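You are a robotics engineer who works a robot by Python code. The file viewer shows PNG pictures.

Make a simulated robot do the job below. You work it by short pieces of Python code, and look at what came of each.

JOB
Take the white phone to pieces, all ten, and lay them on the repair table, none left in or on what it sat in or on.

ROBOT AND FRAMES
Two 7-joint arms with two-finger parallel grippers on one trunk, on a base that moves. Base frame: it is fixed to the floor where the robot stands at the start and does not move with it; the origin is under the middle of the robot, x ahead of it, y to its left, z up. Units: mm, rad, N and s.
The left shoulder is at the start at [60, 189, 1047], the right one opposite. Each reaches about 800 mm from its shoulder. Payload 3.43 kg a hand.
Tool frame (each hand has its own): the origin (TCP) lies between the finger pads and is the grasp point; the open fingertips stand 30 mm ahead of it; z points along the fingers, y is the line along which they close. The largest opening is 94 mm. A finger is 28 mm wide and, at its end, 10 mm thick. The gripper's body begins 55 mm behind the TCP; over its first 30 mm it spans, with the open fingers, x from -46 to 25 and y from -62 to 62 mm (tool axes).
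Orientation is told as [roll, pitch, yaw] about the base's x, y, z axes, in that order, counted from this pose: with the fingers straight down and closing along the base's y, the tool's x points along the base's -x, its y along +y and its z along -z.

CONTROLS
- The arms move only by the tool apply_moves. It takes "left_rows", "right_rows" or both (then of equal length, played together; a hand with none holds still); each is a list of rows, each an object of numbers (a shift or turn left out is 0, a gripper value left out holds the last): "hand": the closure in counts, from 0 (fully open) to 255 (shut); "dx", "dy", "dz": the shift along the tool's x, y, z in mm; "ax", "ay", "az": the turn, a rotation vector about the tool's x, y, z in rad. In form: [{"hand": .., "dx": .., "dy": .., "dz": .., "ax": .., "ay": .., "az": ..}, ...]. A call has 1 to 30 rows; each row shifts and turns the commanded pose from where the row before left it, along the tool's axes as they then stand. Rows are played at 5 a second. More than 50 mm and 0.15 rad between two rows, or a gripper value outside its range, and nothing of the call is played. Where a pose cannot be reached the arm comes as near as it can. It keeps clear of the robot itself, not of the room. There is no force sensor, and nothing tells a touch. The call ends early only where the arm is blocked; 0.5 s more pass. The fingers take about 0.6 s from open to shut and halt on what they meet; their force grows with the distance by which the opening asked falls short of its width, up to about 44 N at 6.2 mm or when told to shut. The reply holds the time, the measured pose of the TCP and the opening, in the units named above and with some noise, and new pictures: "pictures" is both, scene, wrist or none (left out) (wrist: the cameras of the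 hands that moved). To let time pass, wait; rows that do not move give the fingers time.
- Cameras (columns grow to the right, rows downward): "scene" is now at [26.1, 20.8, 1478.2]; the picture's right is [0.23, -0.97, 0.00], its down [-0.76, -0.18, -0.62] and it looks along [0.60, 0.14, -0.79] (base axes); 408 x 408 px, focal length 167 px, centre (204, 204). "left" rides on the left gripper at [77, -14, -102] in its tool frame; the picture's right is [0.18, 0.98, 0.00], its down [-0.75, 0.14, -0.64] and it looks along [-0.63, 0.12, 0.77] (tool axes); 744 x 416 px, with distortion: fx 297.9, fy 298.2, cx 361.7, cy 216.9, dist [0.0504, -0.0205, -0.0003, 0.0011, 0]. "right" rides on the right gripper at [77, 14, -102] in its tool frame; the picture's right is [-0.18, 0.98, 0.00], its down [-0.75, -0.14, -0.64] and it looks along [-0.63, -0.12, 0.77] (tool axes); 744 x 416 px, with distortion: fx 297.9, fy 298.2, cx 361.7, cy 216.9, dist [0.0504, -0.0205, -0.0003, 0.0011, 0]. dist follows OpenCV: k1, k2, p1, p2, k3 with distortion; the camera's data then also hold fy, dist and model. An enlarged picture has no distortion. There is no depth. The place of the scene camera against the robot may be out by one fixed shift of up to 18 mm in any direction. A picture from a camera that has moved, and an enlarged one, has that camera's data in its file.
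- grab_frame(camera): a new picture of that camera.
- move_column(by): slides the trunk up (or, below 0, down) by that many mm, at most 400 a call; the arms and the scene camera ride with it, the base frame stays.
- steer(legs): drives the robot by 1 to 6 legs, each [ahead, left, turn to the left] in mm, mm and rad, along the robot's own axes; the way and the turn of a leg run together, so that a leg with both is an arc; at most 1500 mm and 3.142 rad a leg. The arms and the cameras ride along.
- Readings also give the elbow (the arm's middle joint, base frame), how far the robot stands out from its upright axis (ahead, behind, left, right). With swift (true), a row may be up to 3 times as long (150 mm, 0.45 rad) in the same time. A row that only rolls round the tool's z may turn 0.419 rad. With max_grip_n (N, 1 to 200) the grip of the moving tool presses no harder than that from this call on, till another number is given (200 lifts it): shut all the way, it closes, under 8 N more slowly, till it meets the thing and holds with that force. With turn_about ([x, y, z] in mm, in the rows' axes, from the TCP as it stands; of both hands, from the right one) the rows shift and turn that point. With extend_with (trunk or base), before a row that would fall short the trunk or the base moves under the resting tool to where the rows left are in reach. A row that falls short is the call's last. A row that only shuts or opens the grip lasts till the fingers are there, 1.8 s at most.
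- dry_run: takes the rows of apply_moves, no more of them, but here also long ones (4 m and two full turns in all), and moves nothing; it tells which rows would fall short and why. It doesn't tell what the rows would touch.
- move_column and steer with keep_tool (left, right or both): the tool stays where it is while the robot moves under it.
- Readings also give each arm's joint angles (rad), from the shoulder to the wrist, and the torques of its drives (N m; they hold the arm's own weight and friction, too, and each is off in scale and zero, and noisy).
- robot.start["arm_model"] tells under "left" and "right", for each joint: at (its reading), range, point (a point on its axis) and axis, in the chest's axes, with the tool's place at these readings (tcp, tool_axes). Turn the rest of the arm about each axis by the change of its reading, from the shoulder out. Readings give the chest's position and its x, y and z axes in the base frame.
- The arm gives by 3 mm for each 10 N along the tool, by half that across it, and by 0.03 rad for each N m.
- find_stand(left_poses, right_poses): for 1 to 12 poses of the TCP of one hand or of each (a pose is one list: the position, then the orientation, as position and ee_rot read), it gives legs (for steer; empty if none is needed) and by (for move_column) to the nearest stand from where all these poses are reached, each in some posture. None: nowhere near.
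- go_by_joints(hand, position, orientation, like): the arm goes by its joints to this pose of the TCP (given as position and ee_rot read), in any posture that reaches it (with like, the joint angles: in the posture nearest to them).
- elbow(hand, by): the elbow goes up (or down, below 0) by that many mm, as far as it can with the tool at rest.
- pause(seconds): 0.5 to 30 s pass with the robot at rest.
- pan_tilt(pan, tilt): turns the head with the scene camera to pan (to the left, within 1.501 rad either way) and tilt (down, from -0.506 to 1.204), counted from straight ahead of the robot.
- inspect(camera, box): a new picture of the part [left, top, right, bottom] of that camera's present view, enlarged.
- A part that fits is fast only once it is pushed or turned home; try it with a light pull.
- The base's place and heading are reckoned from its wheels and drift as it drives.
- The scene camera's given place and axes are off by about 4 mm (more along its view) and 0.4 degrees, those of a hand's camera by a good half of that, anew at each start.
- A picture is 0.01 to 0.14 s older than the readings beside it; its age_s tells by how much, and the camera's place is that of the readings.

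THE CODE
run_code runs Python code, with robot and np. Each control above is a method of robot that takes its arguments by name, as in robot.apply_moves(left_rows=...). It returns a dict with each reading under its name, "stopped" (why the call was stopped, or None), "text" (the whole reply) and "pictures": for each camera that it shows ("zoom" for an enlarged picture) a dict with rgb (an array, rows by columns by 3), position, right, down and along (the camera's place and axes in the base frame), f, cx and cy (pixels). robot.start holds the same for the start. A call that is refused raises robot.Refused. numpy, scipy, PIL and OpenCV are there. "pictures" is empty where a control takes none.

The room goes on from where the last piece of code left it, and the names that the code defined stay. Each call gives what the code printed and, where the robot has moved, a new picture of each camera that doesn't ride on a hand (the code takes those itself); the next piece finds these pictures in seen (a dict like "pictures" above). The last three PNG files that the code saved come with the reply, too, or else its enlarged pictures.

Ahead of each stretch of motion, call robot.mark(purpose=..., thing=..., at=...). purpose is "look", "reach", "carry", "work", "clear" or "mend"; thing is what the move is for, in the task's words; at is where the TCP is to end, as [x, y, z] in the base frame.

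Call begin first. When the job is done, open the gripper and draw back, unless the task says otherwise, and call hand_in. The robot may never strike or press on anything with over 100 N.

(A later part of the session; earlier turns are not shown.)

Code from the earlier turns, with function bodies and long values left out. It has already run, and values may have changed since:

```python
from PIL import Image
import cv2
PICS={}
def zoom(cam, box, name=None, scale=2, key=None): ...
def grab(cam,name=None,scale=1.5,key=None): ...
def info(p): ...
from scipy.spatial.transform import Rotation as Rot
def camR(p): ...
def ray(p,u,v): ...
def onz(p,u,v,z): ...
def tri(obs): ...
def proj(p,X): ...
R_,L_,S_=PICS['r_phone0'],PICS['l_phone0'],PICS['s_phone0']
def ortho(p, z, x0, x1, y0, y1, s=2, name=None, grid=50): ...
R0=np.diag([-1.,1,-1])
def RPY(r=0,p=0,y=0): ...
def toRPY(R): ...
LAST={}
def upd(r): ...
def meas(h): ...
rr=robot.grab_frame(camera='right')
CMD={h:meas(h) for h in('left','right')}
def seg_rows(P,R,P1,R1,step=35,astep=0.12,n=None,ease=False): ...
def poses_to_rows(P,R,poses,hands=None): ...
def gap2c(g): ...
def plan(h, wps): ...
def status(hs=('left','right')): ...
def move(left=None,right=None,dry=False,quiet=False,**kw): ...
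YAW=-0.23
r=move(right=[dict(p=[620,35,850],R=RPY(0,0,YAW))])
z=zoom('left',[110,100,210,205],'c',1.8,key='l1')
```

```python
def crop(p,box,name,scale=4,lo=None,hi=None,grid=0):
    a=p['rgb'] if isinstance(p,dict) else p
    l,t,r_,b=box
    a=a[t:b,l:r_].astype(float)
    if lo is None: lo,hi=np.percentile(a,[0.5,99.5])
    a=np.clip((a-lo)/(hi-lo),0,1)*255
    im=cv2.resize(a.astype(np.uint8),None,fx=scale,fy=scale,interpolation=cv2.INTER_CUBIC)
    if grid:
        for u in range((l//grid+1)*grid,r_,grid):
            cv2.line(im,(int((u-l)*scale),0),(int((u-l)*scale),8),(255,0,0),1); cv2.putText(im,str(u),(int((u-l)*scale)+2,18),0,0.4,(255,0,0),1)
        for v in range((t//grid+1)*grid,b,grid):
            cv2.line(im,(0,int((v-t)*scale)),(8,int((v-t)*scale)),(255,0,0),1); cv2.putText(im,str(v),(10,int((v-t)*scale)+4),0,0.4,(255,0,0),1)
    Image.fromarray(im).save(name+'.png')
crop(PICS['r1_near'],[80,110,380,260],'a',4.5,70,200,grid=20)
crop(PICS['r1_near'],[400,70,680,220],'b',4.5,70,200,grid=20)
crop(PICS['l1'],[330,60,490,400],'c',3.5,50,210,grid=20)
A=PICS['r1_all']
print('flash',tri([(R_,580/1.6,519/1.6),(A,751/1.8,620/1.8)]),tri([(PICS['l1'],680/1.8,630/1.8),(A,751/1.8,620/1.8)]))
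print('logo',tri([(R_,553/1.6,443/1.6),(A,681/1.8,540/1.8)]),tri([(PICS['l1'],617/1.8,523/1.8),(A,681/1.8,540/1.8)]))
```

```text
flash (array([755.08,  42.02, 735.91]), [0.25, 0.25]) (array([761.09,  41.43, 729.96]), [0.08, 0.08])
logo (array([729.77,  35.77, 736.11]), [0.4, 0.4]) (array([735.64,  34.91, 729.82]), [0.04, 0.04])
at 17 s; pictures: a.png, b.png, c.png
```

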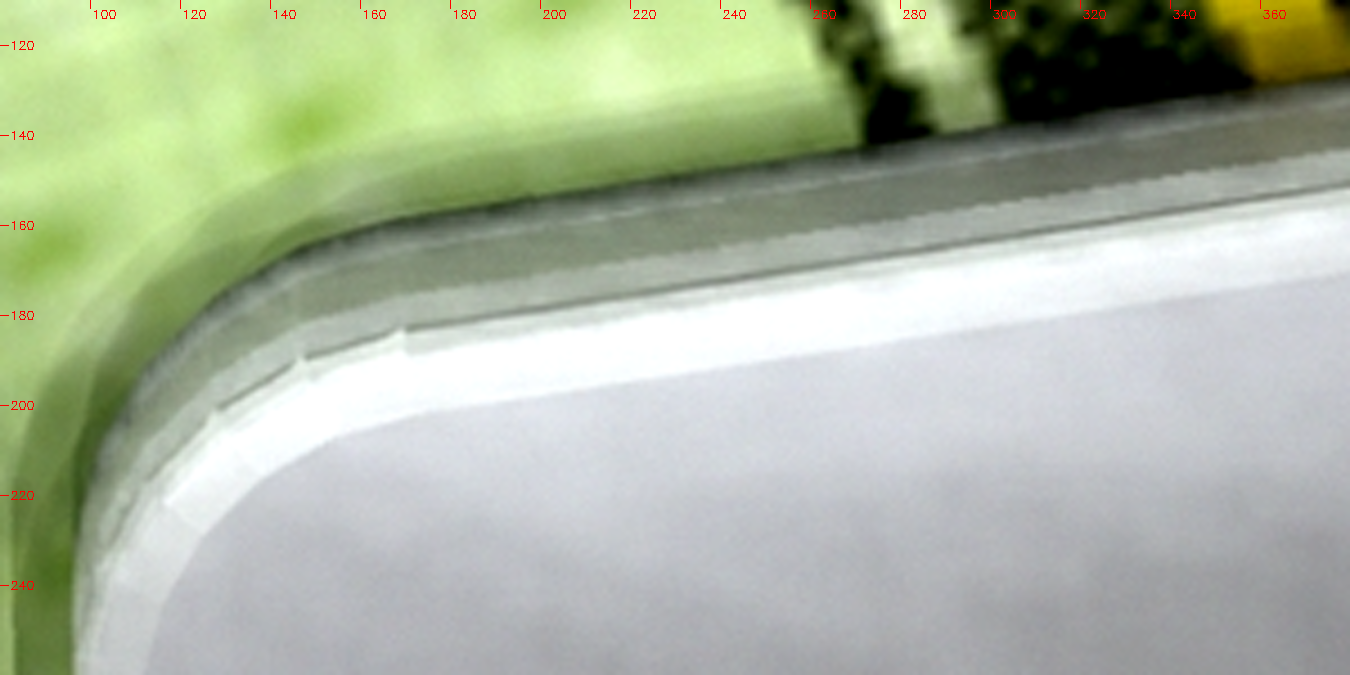

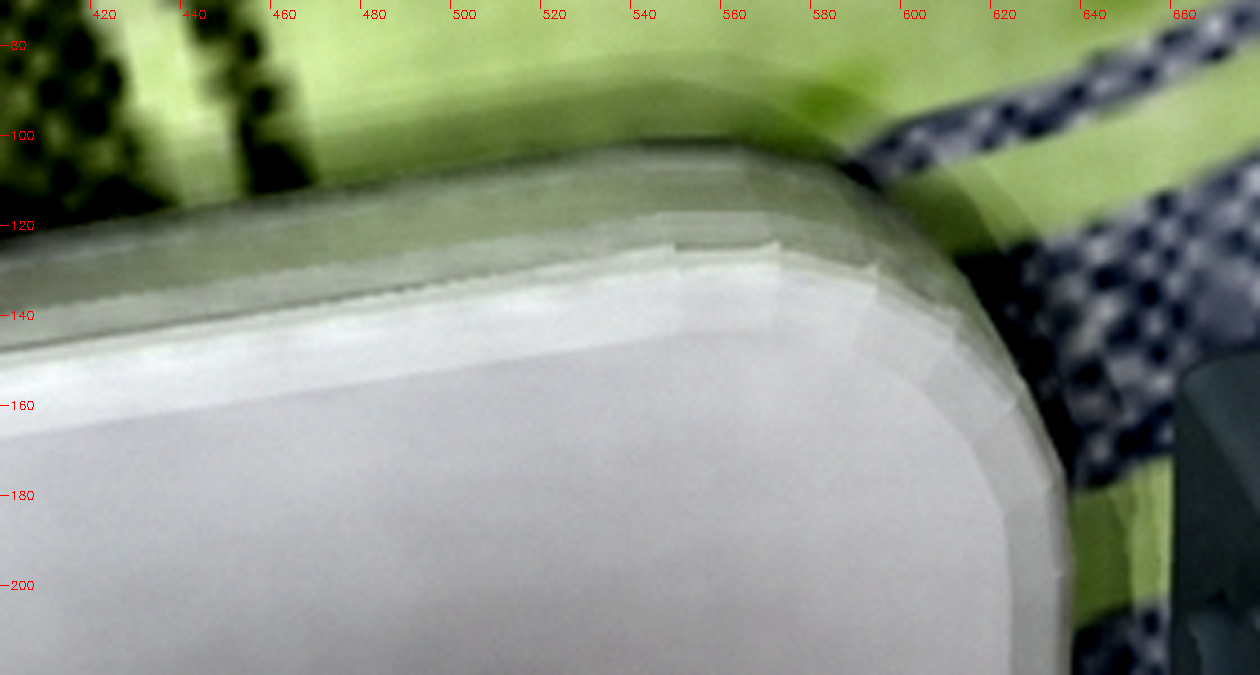

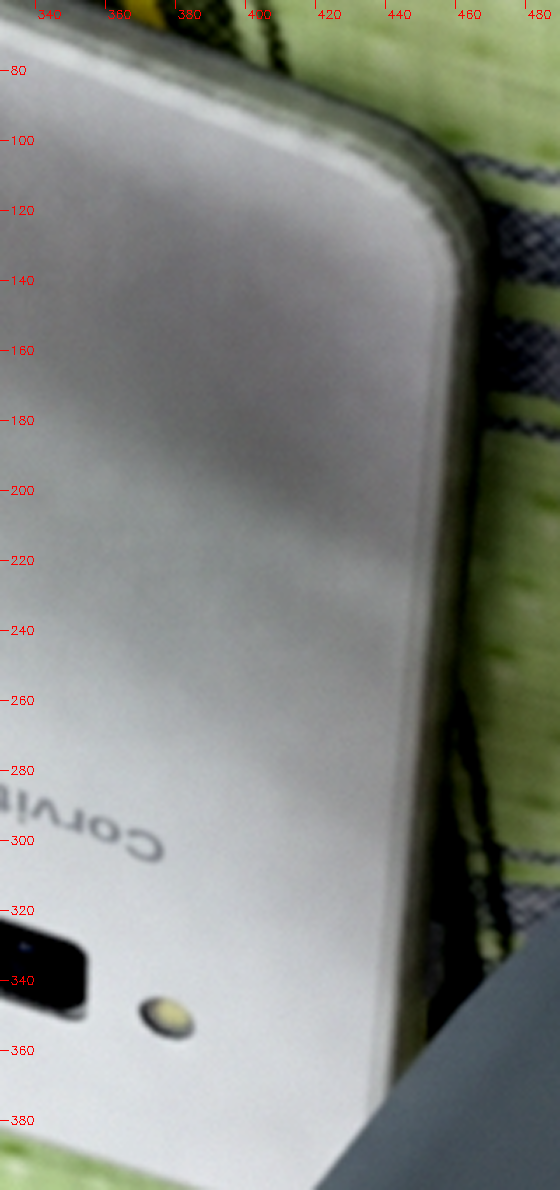

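```python
def overlay(p,pts,name=None,scale=2,lines=None,col=(255,0,0),gain=1):
    im=cv2.resize(np.clip(p['rgb'].astype(float)*gain,0,255).astype(np.uint8),None,fx=scale,fy=scale,interpolation=cv2.INTER_CUBIC)
    if pts is not None and len(pts):
        for u,v in proj(p,np.array(pts))*scale:
            if abs(u)<1e4 and abs(v)<1e4: cv2.drawMarker(im,(int(round(u)),int(round(v))),col,cv2.MARKER_CROSS,10,1)
    for L in (lines or []):
        uv=proj(p,np.array(L))*scale
        cv2.polylines(im,[np.round(uv*16).astype(np.int32)],False,col,1,cv2.LINE_AA,4)
    if name: Image.fromarray(im).save(name+'.png')
    return im
def finger_lines(P,R,gap,w=14):
    out=[]
    for s in(-1,1):
        out.append([P+R@np.array(q) for q in [(w,s*gap/2,0),(w,s*gap/2,30),(-w,s*gap/2,30),(-w,s*gap/2,0)]])
        out.append([P+R@np.array(q) for q in [(w,s*gap/2,30),(w,s*(gap/2+10),30)]])
    return out
P,R=meas('right')
a=zoom('right',[190,145,340,260],key='rf_m'); b=zoom('right',[420,110,570,225],key='rf_p')
overlay(a,None,'a',2,finger_lines(P,R,94),gain=1.8); overlay(b,None,'b',2,finger_lines(P,R,94),gain=1.8);
print(info(a),info(b))
print('cam in tool',R.T@(a['position']-P)); print(np.round(R.T@camR(a),4).tolist())
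```

```text
({'position': [547.5, 65.7, 949.7], 'right': [0.4022, 0.9156, -0.0034], 'down': [0.7042, -0.307, 0.6402], 'along': [0.5851, -0.2599, -0.7682], 'f': 1083.9, 'cx': 719.8, 'cy': 260.4, 'age_s': 0.025}, (417, 744, 3)) ({'position': [547.5, 65.7, 949.7], 'right': [0.4022, 0.9156, -0.0034], 'down': [0.7042, -0.307, 0.6402], 'along': [0.5851, -0.2599, -0.7682], 'f': 1089.3, 'cx': -106.6, 'cy': 387.1, 'age_s': 0.025}, (417, 744, 3))
cam in tool [  78.11   13.7  -100.61]
[[-0.1839, -0.7536, -0.6311], [0.9829, -0.141, -0.118], [-0.0001, -0.642, 0.7667]]
at 17 s; pictures: a.png, b.png
```

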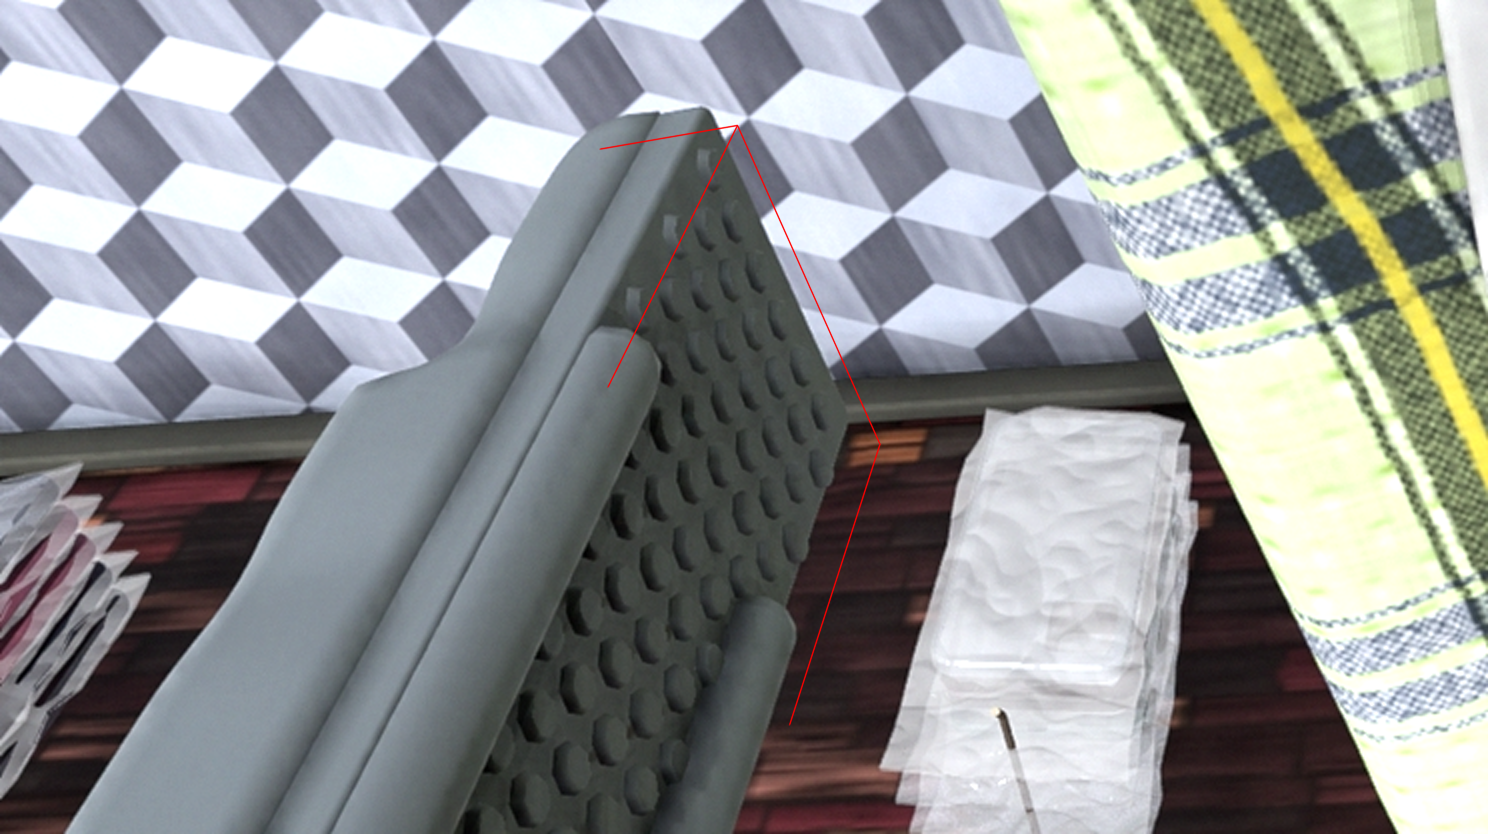

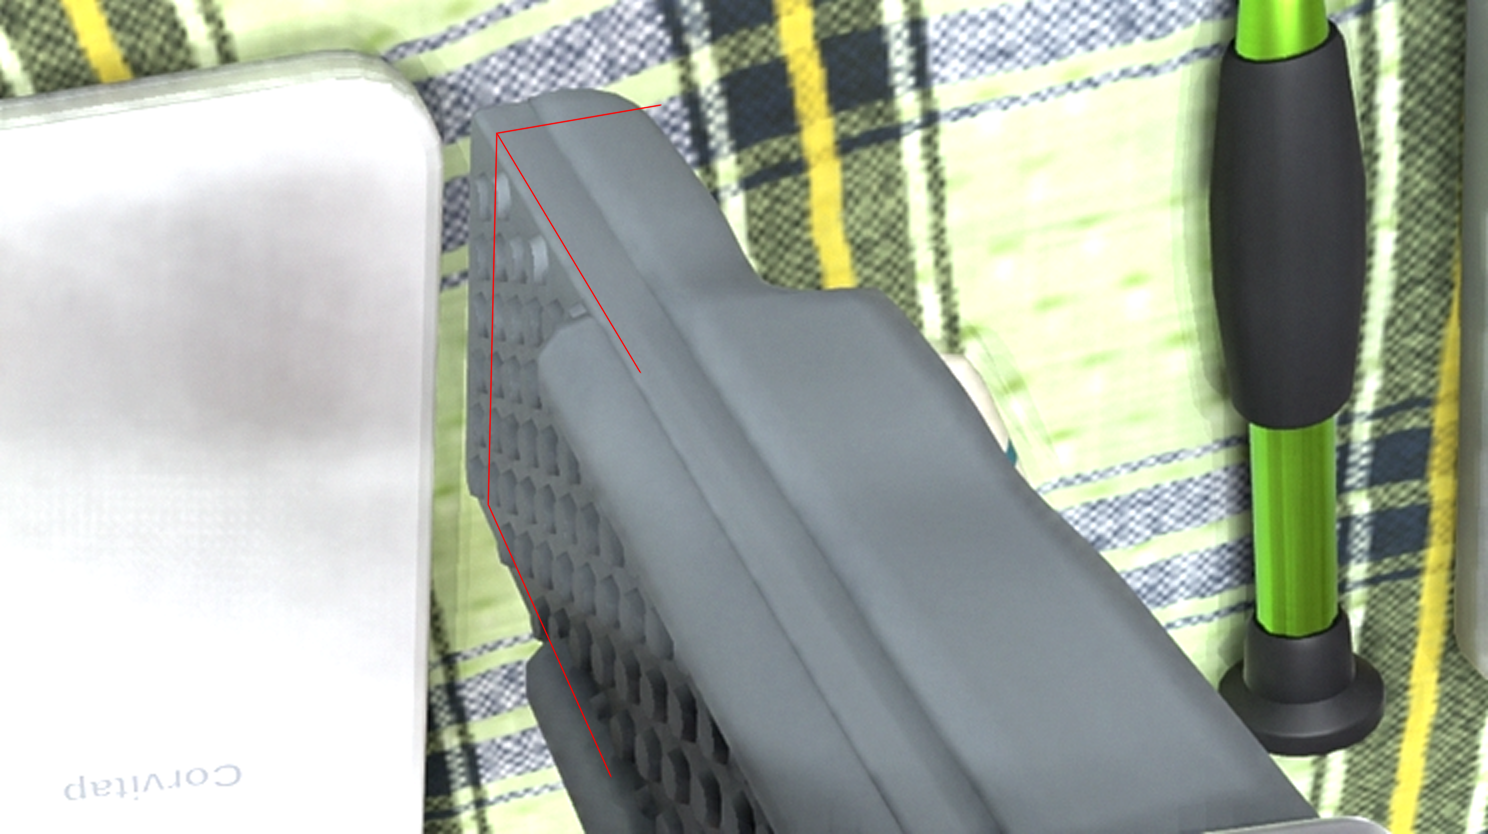

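```python
ST={}
def station(cam,key,boxes=None):
    fr=grab(cam)
    if boxes is None:
        boxes=[[0,0,248,139],[248,0,496,139],[496,0,744,139],[124,139,372,278],[372,139,620,278]]
    tiles=[zoom(cam,b) for b in boxes]
    ST[key]=dict(cam=cam,frame=fr,tiles=tiles,tcp=meas(cam) if cam!='scene' else None,gap=LAST.get(cam+'_finger_gap'),cmd=CMD.get(cam),clock=LAST['clock'])
    return ST[key]
station('right','r1'); station('left','l1')
a=zoom('left',[200,110,350,225],key='lf_m'); b=zoom('left',[410,145,560,260],key='lf_p')
P,R=meas('left')
overlay(a,None,'a',2,finger_lines(P,R,93.7),gain=1.5); overlay(b,None,'b',2,finger_lines(P,R,93.7),gain=1.5);
z=zoom('scene',[80,180,240,300],'c',2.5,key='s_floor')
```

```text
at 17 s; pictures: a.png, b.png, c.png
```

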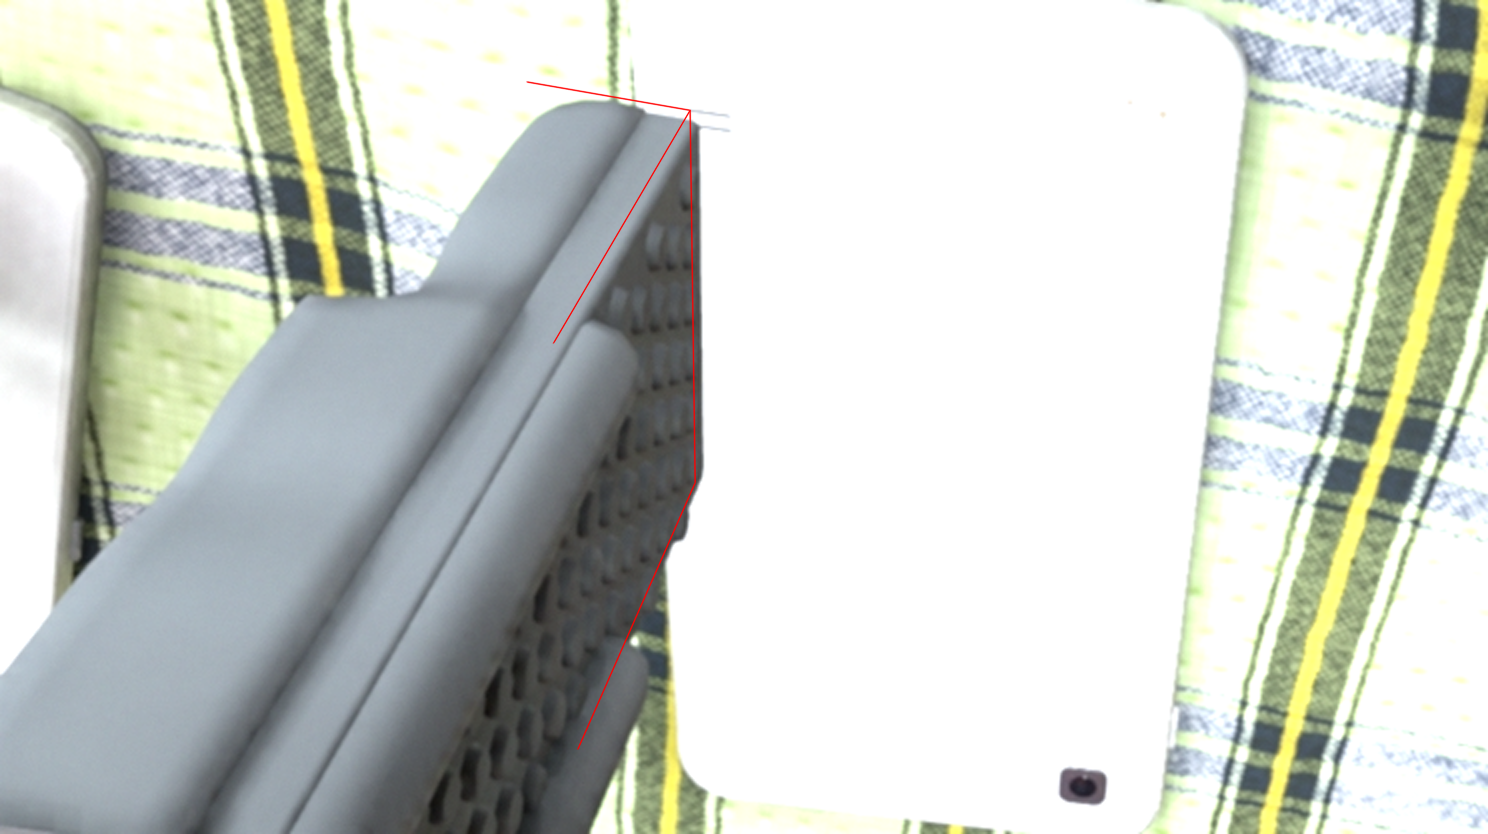

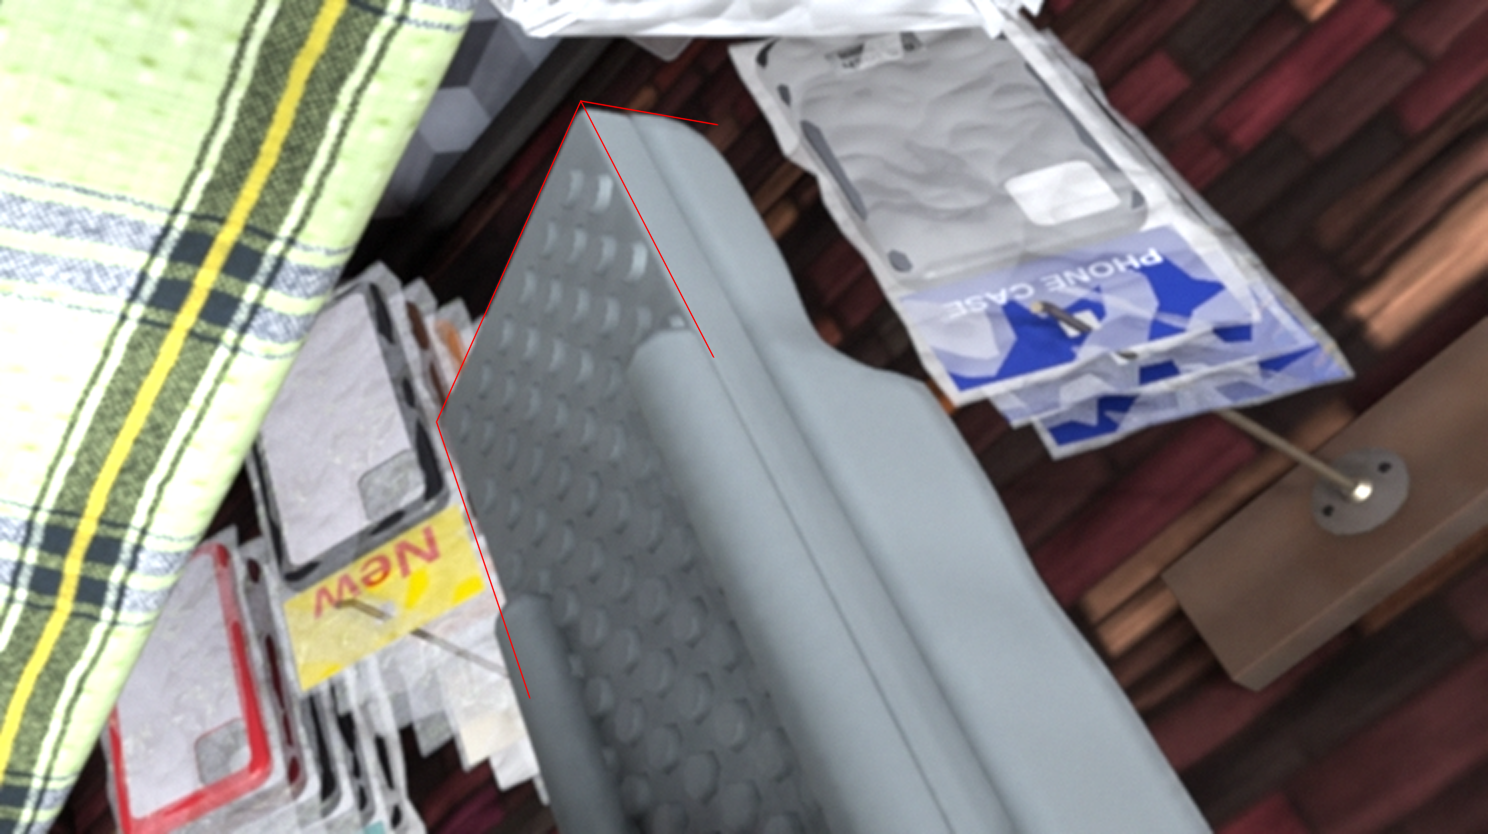

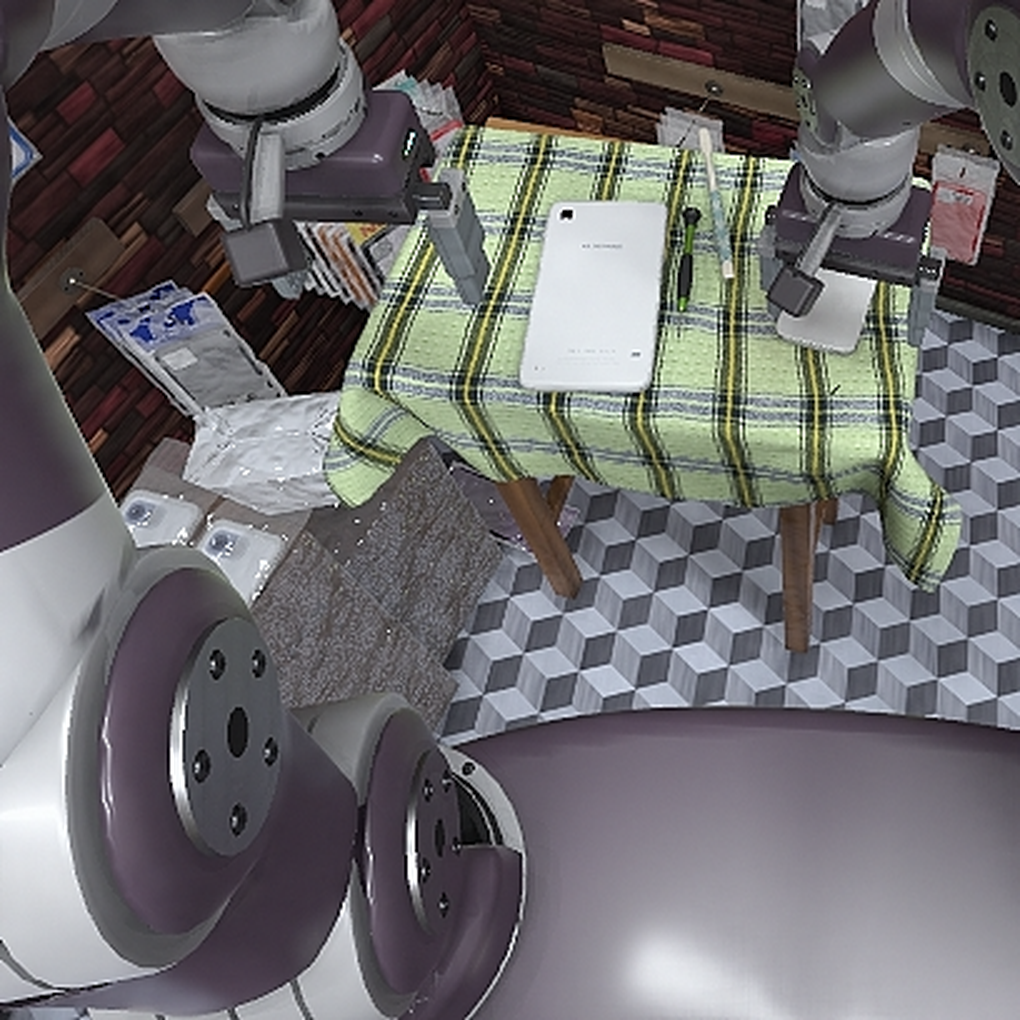

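```python
z=PICS['s_floor']
for u,v in [(570,595),(795,650),(490,590),(445,665),(455,690),(435,735)]:
    print((u,v),onz(z,u/2.5,v/2.5,0))
print('cloth corner L',onz(z,345/2.5,505/2.5,600),'R',onz(z,930/2.5,585/2.5,600))
def multi_ortho(pics,z,x0,x1,y0,y1,s,pose=None,masks=None):
    xs=x1-(np.arange(int((x1-x0)*s))+0.5)/s; ys=y1-(np.arange(int((y1-y0)*s))+0.5)/s
    X,Y=np.meshgrid(xs,ys,indexing='ij'); W=np.stack([X,Y,np.full_like(X,z)],-1)
    out=np.zeros(X.shape+(3,),np.uint8); ok=np.zeros(X.shape,bool)
    for p in pics:
        q=dict(p)
        if pose is not None: q=withpose(p,pose)
        c=(W-q['position'])@camR(q)
        uv=proj(q,W).astype(np.float32)
        h,w=p['rgb'].shape[:2]
        m=(c[...,2]>1)&(uv[...,0]>2)&(uv[...,0]<w-2)&(uv[...,1]>2)&(uv[...,1]<h-2)&(np.abs(c[...,0]/c[...,2])<1.3)&(np.abs(c[...,1]/c[...,2])<1.3)
        src=p['rgb']
        res=p['f']/np.median(c[...,2][m]) if m.any() else 1   # px per mm
        if res>1.5*s: src=cv2.GaussianBlur(src,(0,0),0.4*res/s)
        im=cv2.remap(src,uv[...,0]-0.5,uv[...,1]-0.5,cv2.INTER_CUBIC)
        out[m]=im[m]; ok|=m
    return out,ok
def withpose(p,pose):
    q=dict(p); q['position']=np.array(pose[0]); R=pose[1]; q['right'],q['down'],q['along']=R[:,0],R[:,1],R[:,2]; return q
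o1,_=multi_ortho([ST['r1']['frame']]+ST['r1']['tiles'],721,540,880,-60,440,2)
o2,_=multi_ortho([ST['l1']['frame']]+ST['l1']['tiles'],721,540,880,-60,440,2)
Image.fromarray(o1).save('a.png');Image.fromarray(o2).save('b.png')
```

```text
(570, 595) [682.17 386.53   0.  ]
(795, 650) [620.87  67.71   0.  ]
(490, 590) [684.03 500.2    0.  ]
(445, 665) [578.98 539.29   0.  ]
(455, 690) [547.35 518.34   0.  ]
(435, 735) [490.16 531.42   0.  ]
cloth corner L [551.26 461.49 600.  ] R [503.37 -48.25 600.  ]
at 17 s; pictures: a.png, b.png
```

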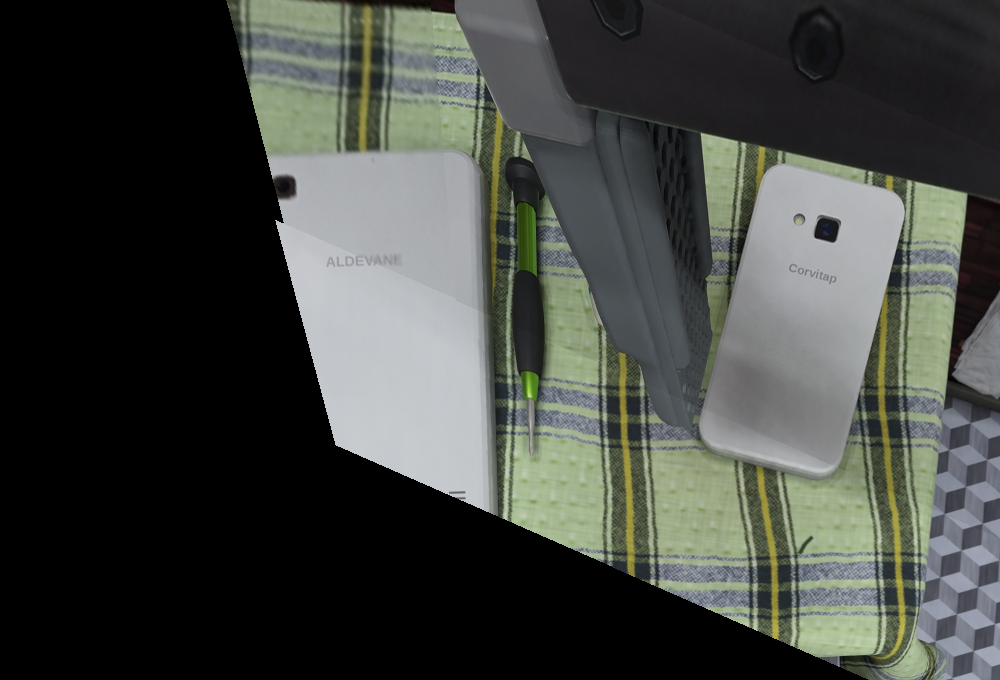

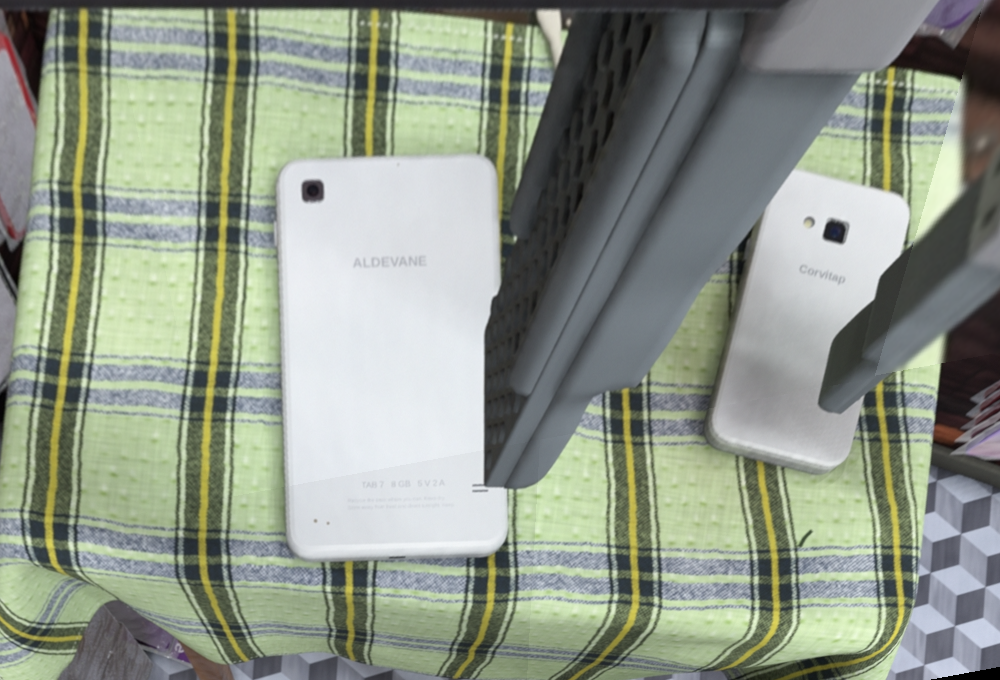

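```python
from scipy.optimize import least_squares
from scipy import ndimage as ndi
# nominal hand-eye (camera in tool frame)
HE0={}
HE0['right']=(np.array([77,14,-102.]),None); HE0['left']=(np.array([77,-14,-102.]),None)
for h in('left','right'):
    Rs=[]
    for key in ([h[0]+'1']):
        s=ST[key]; Rs.append(s['tcp'][1].T@camR(s['frame']))
    Rs.append(RPY(*robot.start[h+'_ee_rot']).T@np.array({'left':[[-0.1838,0.9830,0.0006],[0.7543,0.1406,0.6413],[0.6304,0.1183,-0.7673]],'right':[[0.1840,0.9829,-0.0001],[0.7537,-0.141,0.6418],[0.6309,-0.1182,-0.7669]]}[h]).T)
    print(h,[np.round(x,4).tolist() for x in Rs])
def edge_pts(p,a,b,n=14,half=7,sign=0):
    # subpixel edge along segment a-b (pixel coords, continuous), colour gradient
    im=cv2.GaussianBlur(p['rgb'].astype(np.float32),(0,0),0.8)
    a=np.array(a,float);b=np.array(b,float); t=(b-a)/np.linalg.norm(b-a); nn=np.array([-t[1],t[0]])
    out=[]; ss=np.arange(-half,half+.01,0.25)
    for f in np.linspace(0,1,n):
        c=a+(b-a)*f
        prof=0
        for k in(-2,-1,0,1,2):
            q=c+t*k+ss[:,None]*nn
            prof=prof+np.stack([ndi.map_coordinates(im[...,ch],[q[:,1]-.5,q[:,0]-.5],order=1) for ch in range(3)],-1)/5
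        g=np.gradient(prof,axis=0)
        g=np.linalg.norm(g,axis=1) if sign==0 else sign*g.sum(1)
        i=np.argmax(g[2:-2])+2
        w=np.clip(g[max(0,i-4):i+5]-0.5*g[i],0,None)
        out.append(c+nn*(ss[max(0,i-4):i+5]@w/w.sum()))
    return np.array(out)
def showpts(p,sets,name,scale=2,gain=1.5):
    im=cv2.resize(np.clip(p['rgb']*float(gain),0,255).astype(np.uint8),None,fx=scale,fy=scale,interpolation=cv2.INTER_CUBIC)
    for s in sets:
        for u,v in s*scale: cv2.circle(im,(int(round(u-.5)),int(round(v-.5))),1,(255,0,0),-1)
    if name: Image.fromarray(im).save(name+'.png')
    return im
FE={}
FE['rf_m']=dict(tip=edge_pts(PICS['rf_m'],(718/2,130/2),(838/2,390/2),half=4), near=edge_pts(PICS['rf_m'],(665/2,113/2),(695/2,108/2),5,half=3), far=edge_pts(PICS['rf_m'],(846/2,430/2),(838/2,455/2),4,half=3))
FE['rf_p']=dict(tip=edge_pts(PICS['rf_p'],(472/2,135/2),(468/2,460/2),half=4), near=edge_pts(PICS['rf_p'],(492/2,106/2),(525/2,100/2),5,half=3))
FE['lf_m']=dict(tip=edge_pts(PICS['lf_m'],(699/2,145/2),(702/2,455/2),half=4), near=edge_pts(PICS['lf_m'],(652/2,113/2),(685/2,119/2),5,half=3))
FE['lf_p']=dict(tip=edge_pts(PICS['lf_p'],(570/2,130/2),(448/2,400/2),half=4), near=edge_pts(PICS['lf_p'],(595/2,108/2),(622/2,113/2),5,half=3))
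ims=[showpts(PICS[k],FE[k].values(),None,2)[60:560,x:x+350] for k,x in [('rf_m',560),('rf_p',350),('lf_m',500),('lf_p',380)]]
Image.fromarray(np.hstack(ims)).save('a.png')
```

```text
left [[[0.1845, -0.7539, -0.6305], [0.9828, 0.1408, 0.1193], [-0.0012, -0.6417, 0.767]], [[0.1838, -0.7556, -0.6289], [0.983, 0.1406, 0.1183], [-0.001, -0.6398, 0.7686]]]
right [[[-0.1839, -0.7536, -0.6311], [0.9829, -0.141, -0.118], [-0.0001, -0.642, 0.7667]], [[-0.185, -0.7529, -0.6315], [0.9827, -0.1418, -0.1188], [-0.0001, -0.6426, 0.7663]]]
at 17 s; pictures: a.png
```

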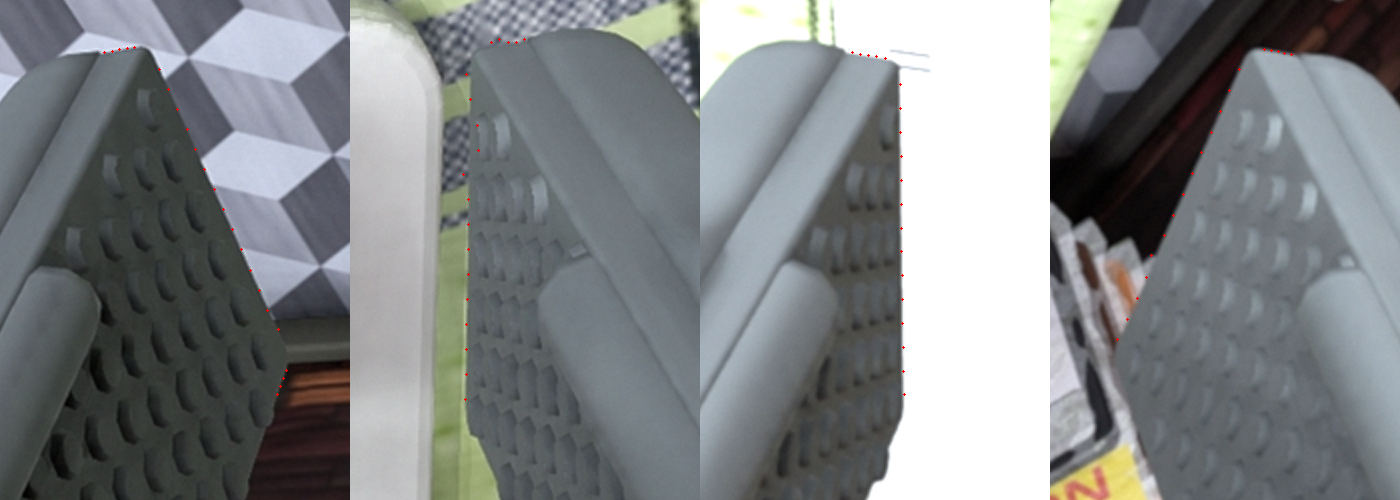

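```python
def orth(R):
    u,s,vt=np.linalg.svd(np.array(R,float)); return u@vt
HE0={'right':(np.array([77.3,13.8,-101.6]),orth([[-0.1840,-0.7536,-0.6310],[0.9829,-0.141,-0.1182],[0,-0.6420,0.7668]])),
     'left':(np.array([77.3,-13.8,-101.6]),orth([[0.1840,-0.7540,-0.6305],[0.9829,0.141,0.1184],[0,-0.6415,0.7672]]))}
def ncoord(p,uv):
    uv=np.atleast_2d(uv); return np.stack([(uv[:,0]-p['cx'])/p['f'],(uv[:,1]-p['cy'])/p['f'],np.ones(len(uv))],-1)
FOBS=[]  # (cam, ncoords, point on line, dir, kind, side)
for k,h,s in[('rf_m','right',-1),('rf_p','right',1),('lf_m','left',-1),('lf_p','left',1)]:
    for kind,pts in FE[k].items():
        FOBS.append((h,ncoord(PICS[k],pts),kind,s,94.0 if h=='right' else 93.8))
def rv(v): return Rot.from_rotvec(v).as_matrix()
def he_of(h,x): return HE0[h][0]+x[:3], rv(x[3:6])@HE0[h][1]
def finger_res(h,he,fp):
    out=[]
    for hh,N,kind,s,gap in FOBS:
        if hh!=h: continue
        d=N@he[1].T
        if kind=='tip': a=np.array([0,s*(gap/2+fp[0]),30.]); t=np.array([1.,0,0])
        elif kind=='near': a=np.array([14+fp[1],0,30.]); t=np.array([0,1.,0])
        else: a=np.array([-14-fp[1],s*(gap/2+fp[0]),0]); t=np.array([0,0,1.])
        n=np.cross(d,t); n/=np.linalg.norm(n,axis=1)[:,None]
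        out.append(n@(a-he[0])/(0.05*np.sqrt(len(N))))
    return np.concatenate(out)
def f(x):
    r_=[finger_res('right',he_of('right',x[:6]),x[12:]),finger_res('left',he_of('left',x[6:12]),x[12:]),x[:3]/1.5,x[3:6]/0.003,x[6:9]/1.5,x[9:12]/0.003,x[12:]/0.4]
    return np.concatenate(r_)
s=least_squares(f,np.zeros(14),loss='soft_l1',x_scale=[1,1,1,.002,.002,.002]*2+[1,1])
print(np.round(s.x,4).tolist(),s.cost); print(np.round(np.sqrt(np.diag(np.linalg.inv(s.jac.T@s.jac))),4).tolist())
HE={'right':he_of('right',s.x[:6]),'left':he_of('left',s.x[6:12])}

# --- cloth matching
ZT=721.
def rep_tool(st):
    # tool pose as implied by the reported camera pose
    p=st['frame']; h=st['cam']; Rt=camR(p)@HE0[h][1].T; return np.array(p['position'])-Rt@HE0[h][0],Rt
def cam_from_tool(h,T): return T[0]+T[1]@HE[h][0], T[1]@HE[h][1]
GX0,GX1,GY0,GY1,GS=560,890,-50,440,3
def st_ortho(st,pose):
    o,ok=multi_ortho([st['frame']]+st['tiles'],ZT,GX0,GX1,GY0,GY1,GS,pose)
    return o,ok
def g2w(rc): 
    rc=np.atleast_2d(rc); return np.stack([GX1-(rc[:,0]+.5)/GS,GY1-(rc[:,1]+.5)/GS,np.full(len(rc),ZT)],-1)
TABLE=np.array([[590,-15],[600,100],[612,250],[620,405],[862,400],[848,170],[832,-25]])
tm=np.zeros((int((GX1-GX0)*GS),int((GY1-GY0)*GS)),np.uint8)
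cv2.fillPoly(tm,[np.stack([(GY1-TABLE[:,1])*GS,(GX1-TABLE[:,0])*GS],-1).astype(np.int32)],1)
def prep(o):
    g=o.astype(np.float32).mean(2); g=np.log(g+15)
    return cv2.GaussianBlur(g,(0,0),1.0)-cv2.GaussianBlur(g,(0,0),8)
def greenfrac(o):
    a=o.astype(np.float32); return ((a[...,1]-a[...,2])>0.10*a[...,1]).astype(np.float32)
def match(oa,oka,ob,okb,hw=22,sr=18,stepg=20,thr=0.85):
    A,B=prep(oa),prep(ob); ga=cv2.blur(greenfrac(oa),(2*hw+1,)*2); gb=cv2.blur(greenfrac(ob),(2*hw+1,)*2)
    va=cv2.erode((oka&(tm>0)).astype(np.uint8),np.ones((2*hw+5,)*2)); vb=cv2.erode(okb.astype(np.uint8),np.ones((2*hw+5,)*2))
    out=[]; H,W=A.shape; m=hw+sr
    for r_ in range(m,H-m,stepg):
        for c in range(m,W-m,stepg):
            if not(va[r_,c] and vb[r_,c]) or ga[r_,c]<0.3 or gb[r_,c]<0.3: continue
            T=A[r_-hw:r_+hw+1,c-hw:c+hw+1]
            gy,gx=np.gradient(T); ev=np.linalg.eigvalsh([[np.mean(gx*gx),np.mean(gx*gy)],[np.mean(gx*gy),np.mean(gy*gy)]])
            if ev[0]<0.15*ev[1]: continue
            S=cv2.matchTemplate(B[r_-m:r_+m+1,c-m:c+m+1],T,cv2.TM_CCOEFF_NORMED)
            i,j=np.unravel_index(S.argmax(),S.shape)
            if S[i,j]<thr or min(i,j)<1 or max(i,j)>2*sr-1: continue
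            Hh=np.array([[S[i+1,j]-2*S[i,j]+S[i-1,j],(S[i+1,j+1]+S[i-1,j-1]-S[i+1,j-1]-S[i-1,j+1])/4],[0,S[i,j+1]-2*S[i,j]+S[i,j-1]]]);Hh[1,0]=Hh[0,1]
            d=-np.linalg.solve(Hh,[(S[i+1,j]-S[i-1,j])/2,(S[i,j+1]-S[i,j-1])/2])
            if np.abs(d).max()>1: continue
            out.append((r_,c,r_+i-sr+d[0],c+j-sr+d[1],S[i,j]))
    return np.array(out).reshape(-1,5)
ST['r0']=dict(cam='right',frame=PICS['r0'],tiles=[PICS['r_phone0']],tcp=None)
for k in ST:
    st=ST[k]; st['tool']=rep_tool(st); st['pose']=cam_from_tool(st['cam'],st['tool']); st['epoch']=0
    st['o'],st['ok']=st_ortho(st,st['pose']); st['opose']=st['pose']; st['oz']=ZT
    if st['tcp']: print(k,st['tool'][0]-st['tcp'][0],np.round(Rot.from_matrix(st['tool'][1]@st['tcp'][1].T).as_rotvec(),4).tolist())
for a,b in[('r1','l1'),('r1','r0'),('l1','r0')]:
    m=match(ST[a]['o'],ST[a]['ok'],ST[b]['o'],ST[b]['ok']); print(a,b,len(m),np.median(m[:,2:4]-m[:,:2],0)/GS,np.std(m[:,2:4]-m[:,:2],0)/GS)
```

```text
[-1.2993, 1.2725, 0.601, -0.0012, -0.0003, 0.0006, 0.0461, -1.5493, -1.3818, -0.0001, -0.0003, 0.0014, 0.005, -0.4471] 11.47809784347844
[0.6009, 0.5289, 0.827, 0.0029, 0.0029, 0.0015, 0.5871, 0.498, 0.8551, 0.0027, 0.0029, 0.0014, 0.2856, 0.1036]
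r1 [-0.8   0.1  -0.98] [0.0001, -0.0001, 0.0001]
l1 [ 0.54 -1.2   0.51] [0.001, -0.0001, 0.0004]
r1 l1 170 [-1.73  4.38] [0.89 0.73]
r1 r0 119 [-0.74 -1.22] [1.22 1.46]
l1 r0 177 [ 0.24 -5.23] [0.41 0.34]
at 17 s; pictures: none, as the robot has not moved
```

```python
MATCH={}
def add_matches(a,b,**kw):
    A,B=ST[a],ST[b]
    m=match(A['o'],A['ok'],B['o'],B['ok'],**kw)
    if len(m)<8: return 0
    def nc(st,rc):
        W=g2w(rc); W[:,2]=st['oz']; c=(W-st['opose'][0])@st['opose'][1]; return c/c[:,2:]
    MATCH[(a,b)]=(nc(A,m[:,:2]),nc(B,m[:,2:4])); return len(m)
PLANE=np.array([721.,0,0]); EPO={0:np.zeros(6)}
def hit(pose,N,pl):
    d=N@pose[1].T; o=pose[0]; n=np.array([-pl[1],-pl[2],1.]); p0=np.array([710,40,pl[0]])
    return o+d*(((p0-o)@n)/(d@n))[:,None]
PIV=np.array([700,100,721.])
def ep_apply(e,T):
    Re=rv(e[3:]); return PIV+e[:3]+Re@(T[0]-PIV),Re@T[1]
def ep_inv(e,T):
    Re=rv(e[3:]); return PIV+Re.T@(T[0]-PIV-e[:3]),Re.T@T[1]
HEX=np.array(s.x)
def BA(keys=None,verbose=True):
    global HE,PLANE,HEX,ZT
    keys=keys or [k for k in ST if any(k in m for m in MATCH)]
    eps=sorted({ST[k]['epoch'] for k in keys}-{0})
    n=len(keys); x0=np.zeros(17+6*n+6*len(eps)); x0[:14]=HEX; x0[14:17]=PLANE-[721,0,0]
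    for i,k in enumerate(keys): x0[17+6*i:23+6*i]=ST[k].get('x',np.zeros(6))
    for i,e in enumerate(eps): x0[17+6*n+6*i:23+6*n+6*i]=EPO.get(e,np.zeros(6))
    def unpack(x):
        he={'right':he_of('right',x[:6]),'left':he_of('left',x[6:12])}; pl=x[14:17]+[721,0,0]; poses={};tools={}
        E={0:np.zeros(6)}; E.update({e:x[17+6*n+6*i:23+6*n+6*i] for i,e in enumerate(eps)})
        for i,k in enumerate(keys):
            st=ST[k]; d=x[17+6*i:23+6*i]; T=ep_apply(E[st['epoch']],(st['tool'][0]+d[:3],rv(d[3:])@st['tool'][1])); h=st['cam']
            tools[k]=T; poses[k]=(T[0]+T[1]@he[h][0],T[1]@he[h][1])
        return he,pl,poses,tools,E
    def mres(poses,pl):
        return {m:(hit(poses[m[0]],Na,pl)-hit(poses[m[1]],Nb,pl))[:,:2] for m,(Na,Nb) in MATCH.items() if m[0] in keys and m[1] in keys}
    def f(x):
        he,pl,poses,_,E=unpack(x)
        r_=[finger_res('right',he['right'],x[12:14]),finger_res('left',he['left'],x[12:14]),x[:3]/1.5,x[3:6]/0.003,x[6:9]/1.5,x[9:12]/0.003,x[12:14]/0.4,x[15:17]/0.002]
        r_.append((x[17:17+6*n].reshape(-1,6)/[.7,.7,.7,.0015,.0015,.0015]).ravel())
        r_.append((x[17+6*n:].reshape(-1,6)/[10,10,1,.002,.002,.02]).ravel())
        for m,v in mres(poses,pl).items():
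            e=v/0.12; nr=np.linalg.norm(e,axis=1,keepdims=True)+1e-9
            r_.append((e*np.sqrt(np.log1p(nr**2))/nr).ravel()*min(1,np.sqrt(60/len(v))))
        return np.concatenate(r_)
    sc=np.array([1,1,1,.002,.002,.002]*2+[1,1,1,.002,.002]+[1,1,1,.002,.002,.002]*(n+len(eps)))
    so=least_squares(lambda y:f(y*sc),x0/sc,max_nfev=60); x=so.x*sc
    he,pl,poses,tools,E=unpack(x); HE=he; PLANE=pl; HEX=x[:14]; EPO.update(E)
    sd=np.sqrt(np.diag(np.linalg.inv(so.jac.T@so.jac)))*sc
    for i,k in enumerate(keys): ST[k]['x']=x[17+6*i:23+6*i]; ST[k]['pose']=poses[k]; ST[k]['tooltrue']=tools[k]
    if verbose:
        print('HE',np.round(x[:14],4).tolist()); print('plane',np.round(pl,4).tolist(),'sd',np.round(sd[14:17],4).tolist(),'he sd',np.round(sd[:3],2))
        for k in keys: print(k,np.round(ST[k]['x'],4).tolist())
        print({m:(len(v),round(float(np.median(np.linalg.norm(v,axis=1))),3)) for m,v in mres(poses,pl).items()}, {e:np.round(v,4).tolist() for e,v in E.items() if e})
    return mres(poses,pl)
for a,b in[('r1','l1'),('r1','r0'),('l1','r0')]: add_matches(a,b)
res=BA()
ZT=PLANE[0]
for k in ST:
    st=ST[k]; st['o'],st['ok']=st_ortho(st,st['pose']); st['opose']=st['pose']; st['oz']=ZT
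for a,b in[('r1','l1'),('r1','r0'),('l1','r0')]: add_matches(a,b,sr=6)
res=BA()
im=ST['l1']['o'].copy()
for m,col in zip(res,[(255,0,0),(0,0,255),(255,0,255)]):
    W=hit(ST[m[0]]['pose'],MATCH[m][0],PLANE)
    for w,e in zip(W,res[m]):
        c=((GY1-w[1])*GS,(GX1-w[0])*GS); cv2.circle(im,(int(c[0]),int(c[1])),2,col,-1); cv2.line(im,(int(c[0]),int(c[1])),(int(c[0]-e[1]*GS*20),int(c[1]-e[0]*GS*20)),col,1)
Image.fromarray(im).save('a.png')
def wp(p,k): return withpose(p,ST[k]['pose'])
print('flash',tri([(wp(R_,'r0'),580/1.6,519/1.6),(wp(A,'r1'),751/1.8,620/1.8),(wp(PICS['l1'],'l1'),680/1.8,630/1.8)]))
print('logo',tri([(wp(R_,'r0'),553/1.6,443/1.6),(wp(A,'r1'),681/1.8,540/1.8),(wp(PICS['l1'],'l1'),617/1.8,523/1.8)]))
```

```text
HE [-1.3572, 1.1464, 0.5951, -0.0019, 0.0001, 0.0003, 0.0391, -1.4662, -1.4041, 0.0003, -0.0001, 0.0018, 0.0039, -0.4426]
plane [728.5235, -0.0002, -0.0001] sd [1.2349, 0.0014, 0.0013] he sd [0.45 0.26 0.7 ]
r1 [0.2495, 0.1169, 0.2178, 0.0008, 0.0014, -0.0001]
l1 [-0.2251, -0.1449, -0.3671, 0.0003, 0.0001, -0.001]
r0 [-0.0245, 0.0281, 0.1493, -0.0006, -0.0014, 0.0008]
{('r1', 'l1'): (170, 0.068), ('r1', 'r0'): (119, 0.13), ('l1', 'r0'): (177, 0.153)} {}
HE [-1.3495, 1.1706, 0.5855, -0.0017, 0.0, 0.0004, 0.0384, -1.5083, -1.4166, 0.0, -0.0001, 0.0017, 0.0092, -0.4414]
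plane [728.46, -0.0001, -0.0002] sd [1.2354, 0.0014, 0.0013] he sd [0.45 0.25 0.7 ]
r1 [0.2496, 0.1523, 0.1538, 0.0007, 0.0012, -0.0002]
l1 [-0.2326, -0.1824, -0.342, 0.0004, 0.0001, -0.001]
r0 [-0.0171, 0.0301, 0.1883, -0.0006, -0.0012, 0.0009]
{('r1', 'l1'): (187, 0.048), ('r1', 'r0'): (118, 0.118), ('l1', 'r0'): (233, 0.155)} {}
flash (array([754.86,  43.48, 737.56]), [0.13, 0.19, 0.18])
logo (array([729.75,  37.28, 737.7 ]), [0.19, 0.39, 0.22])
at 17 s; pictures: a.png
```

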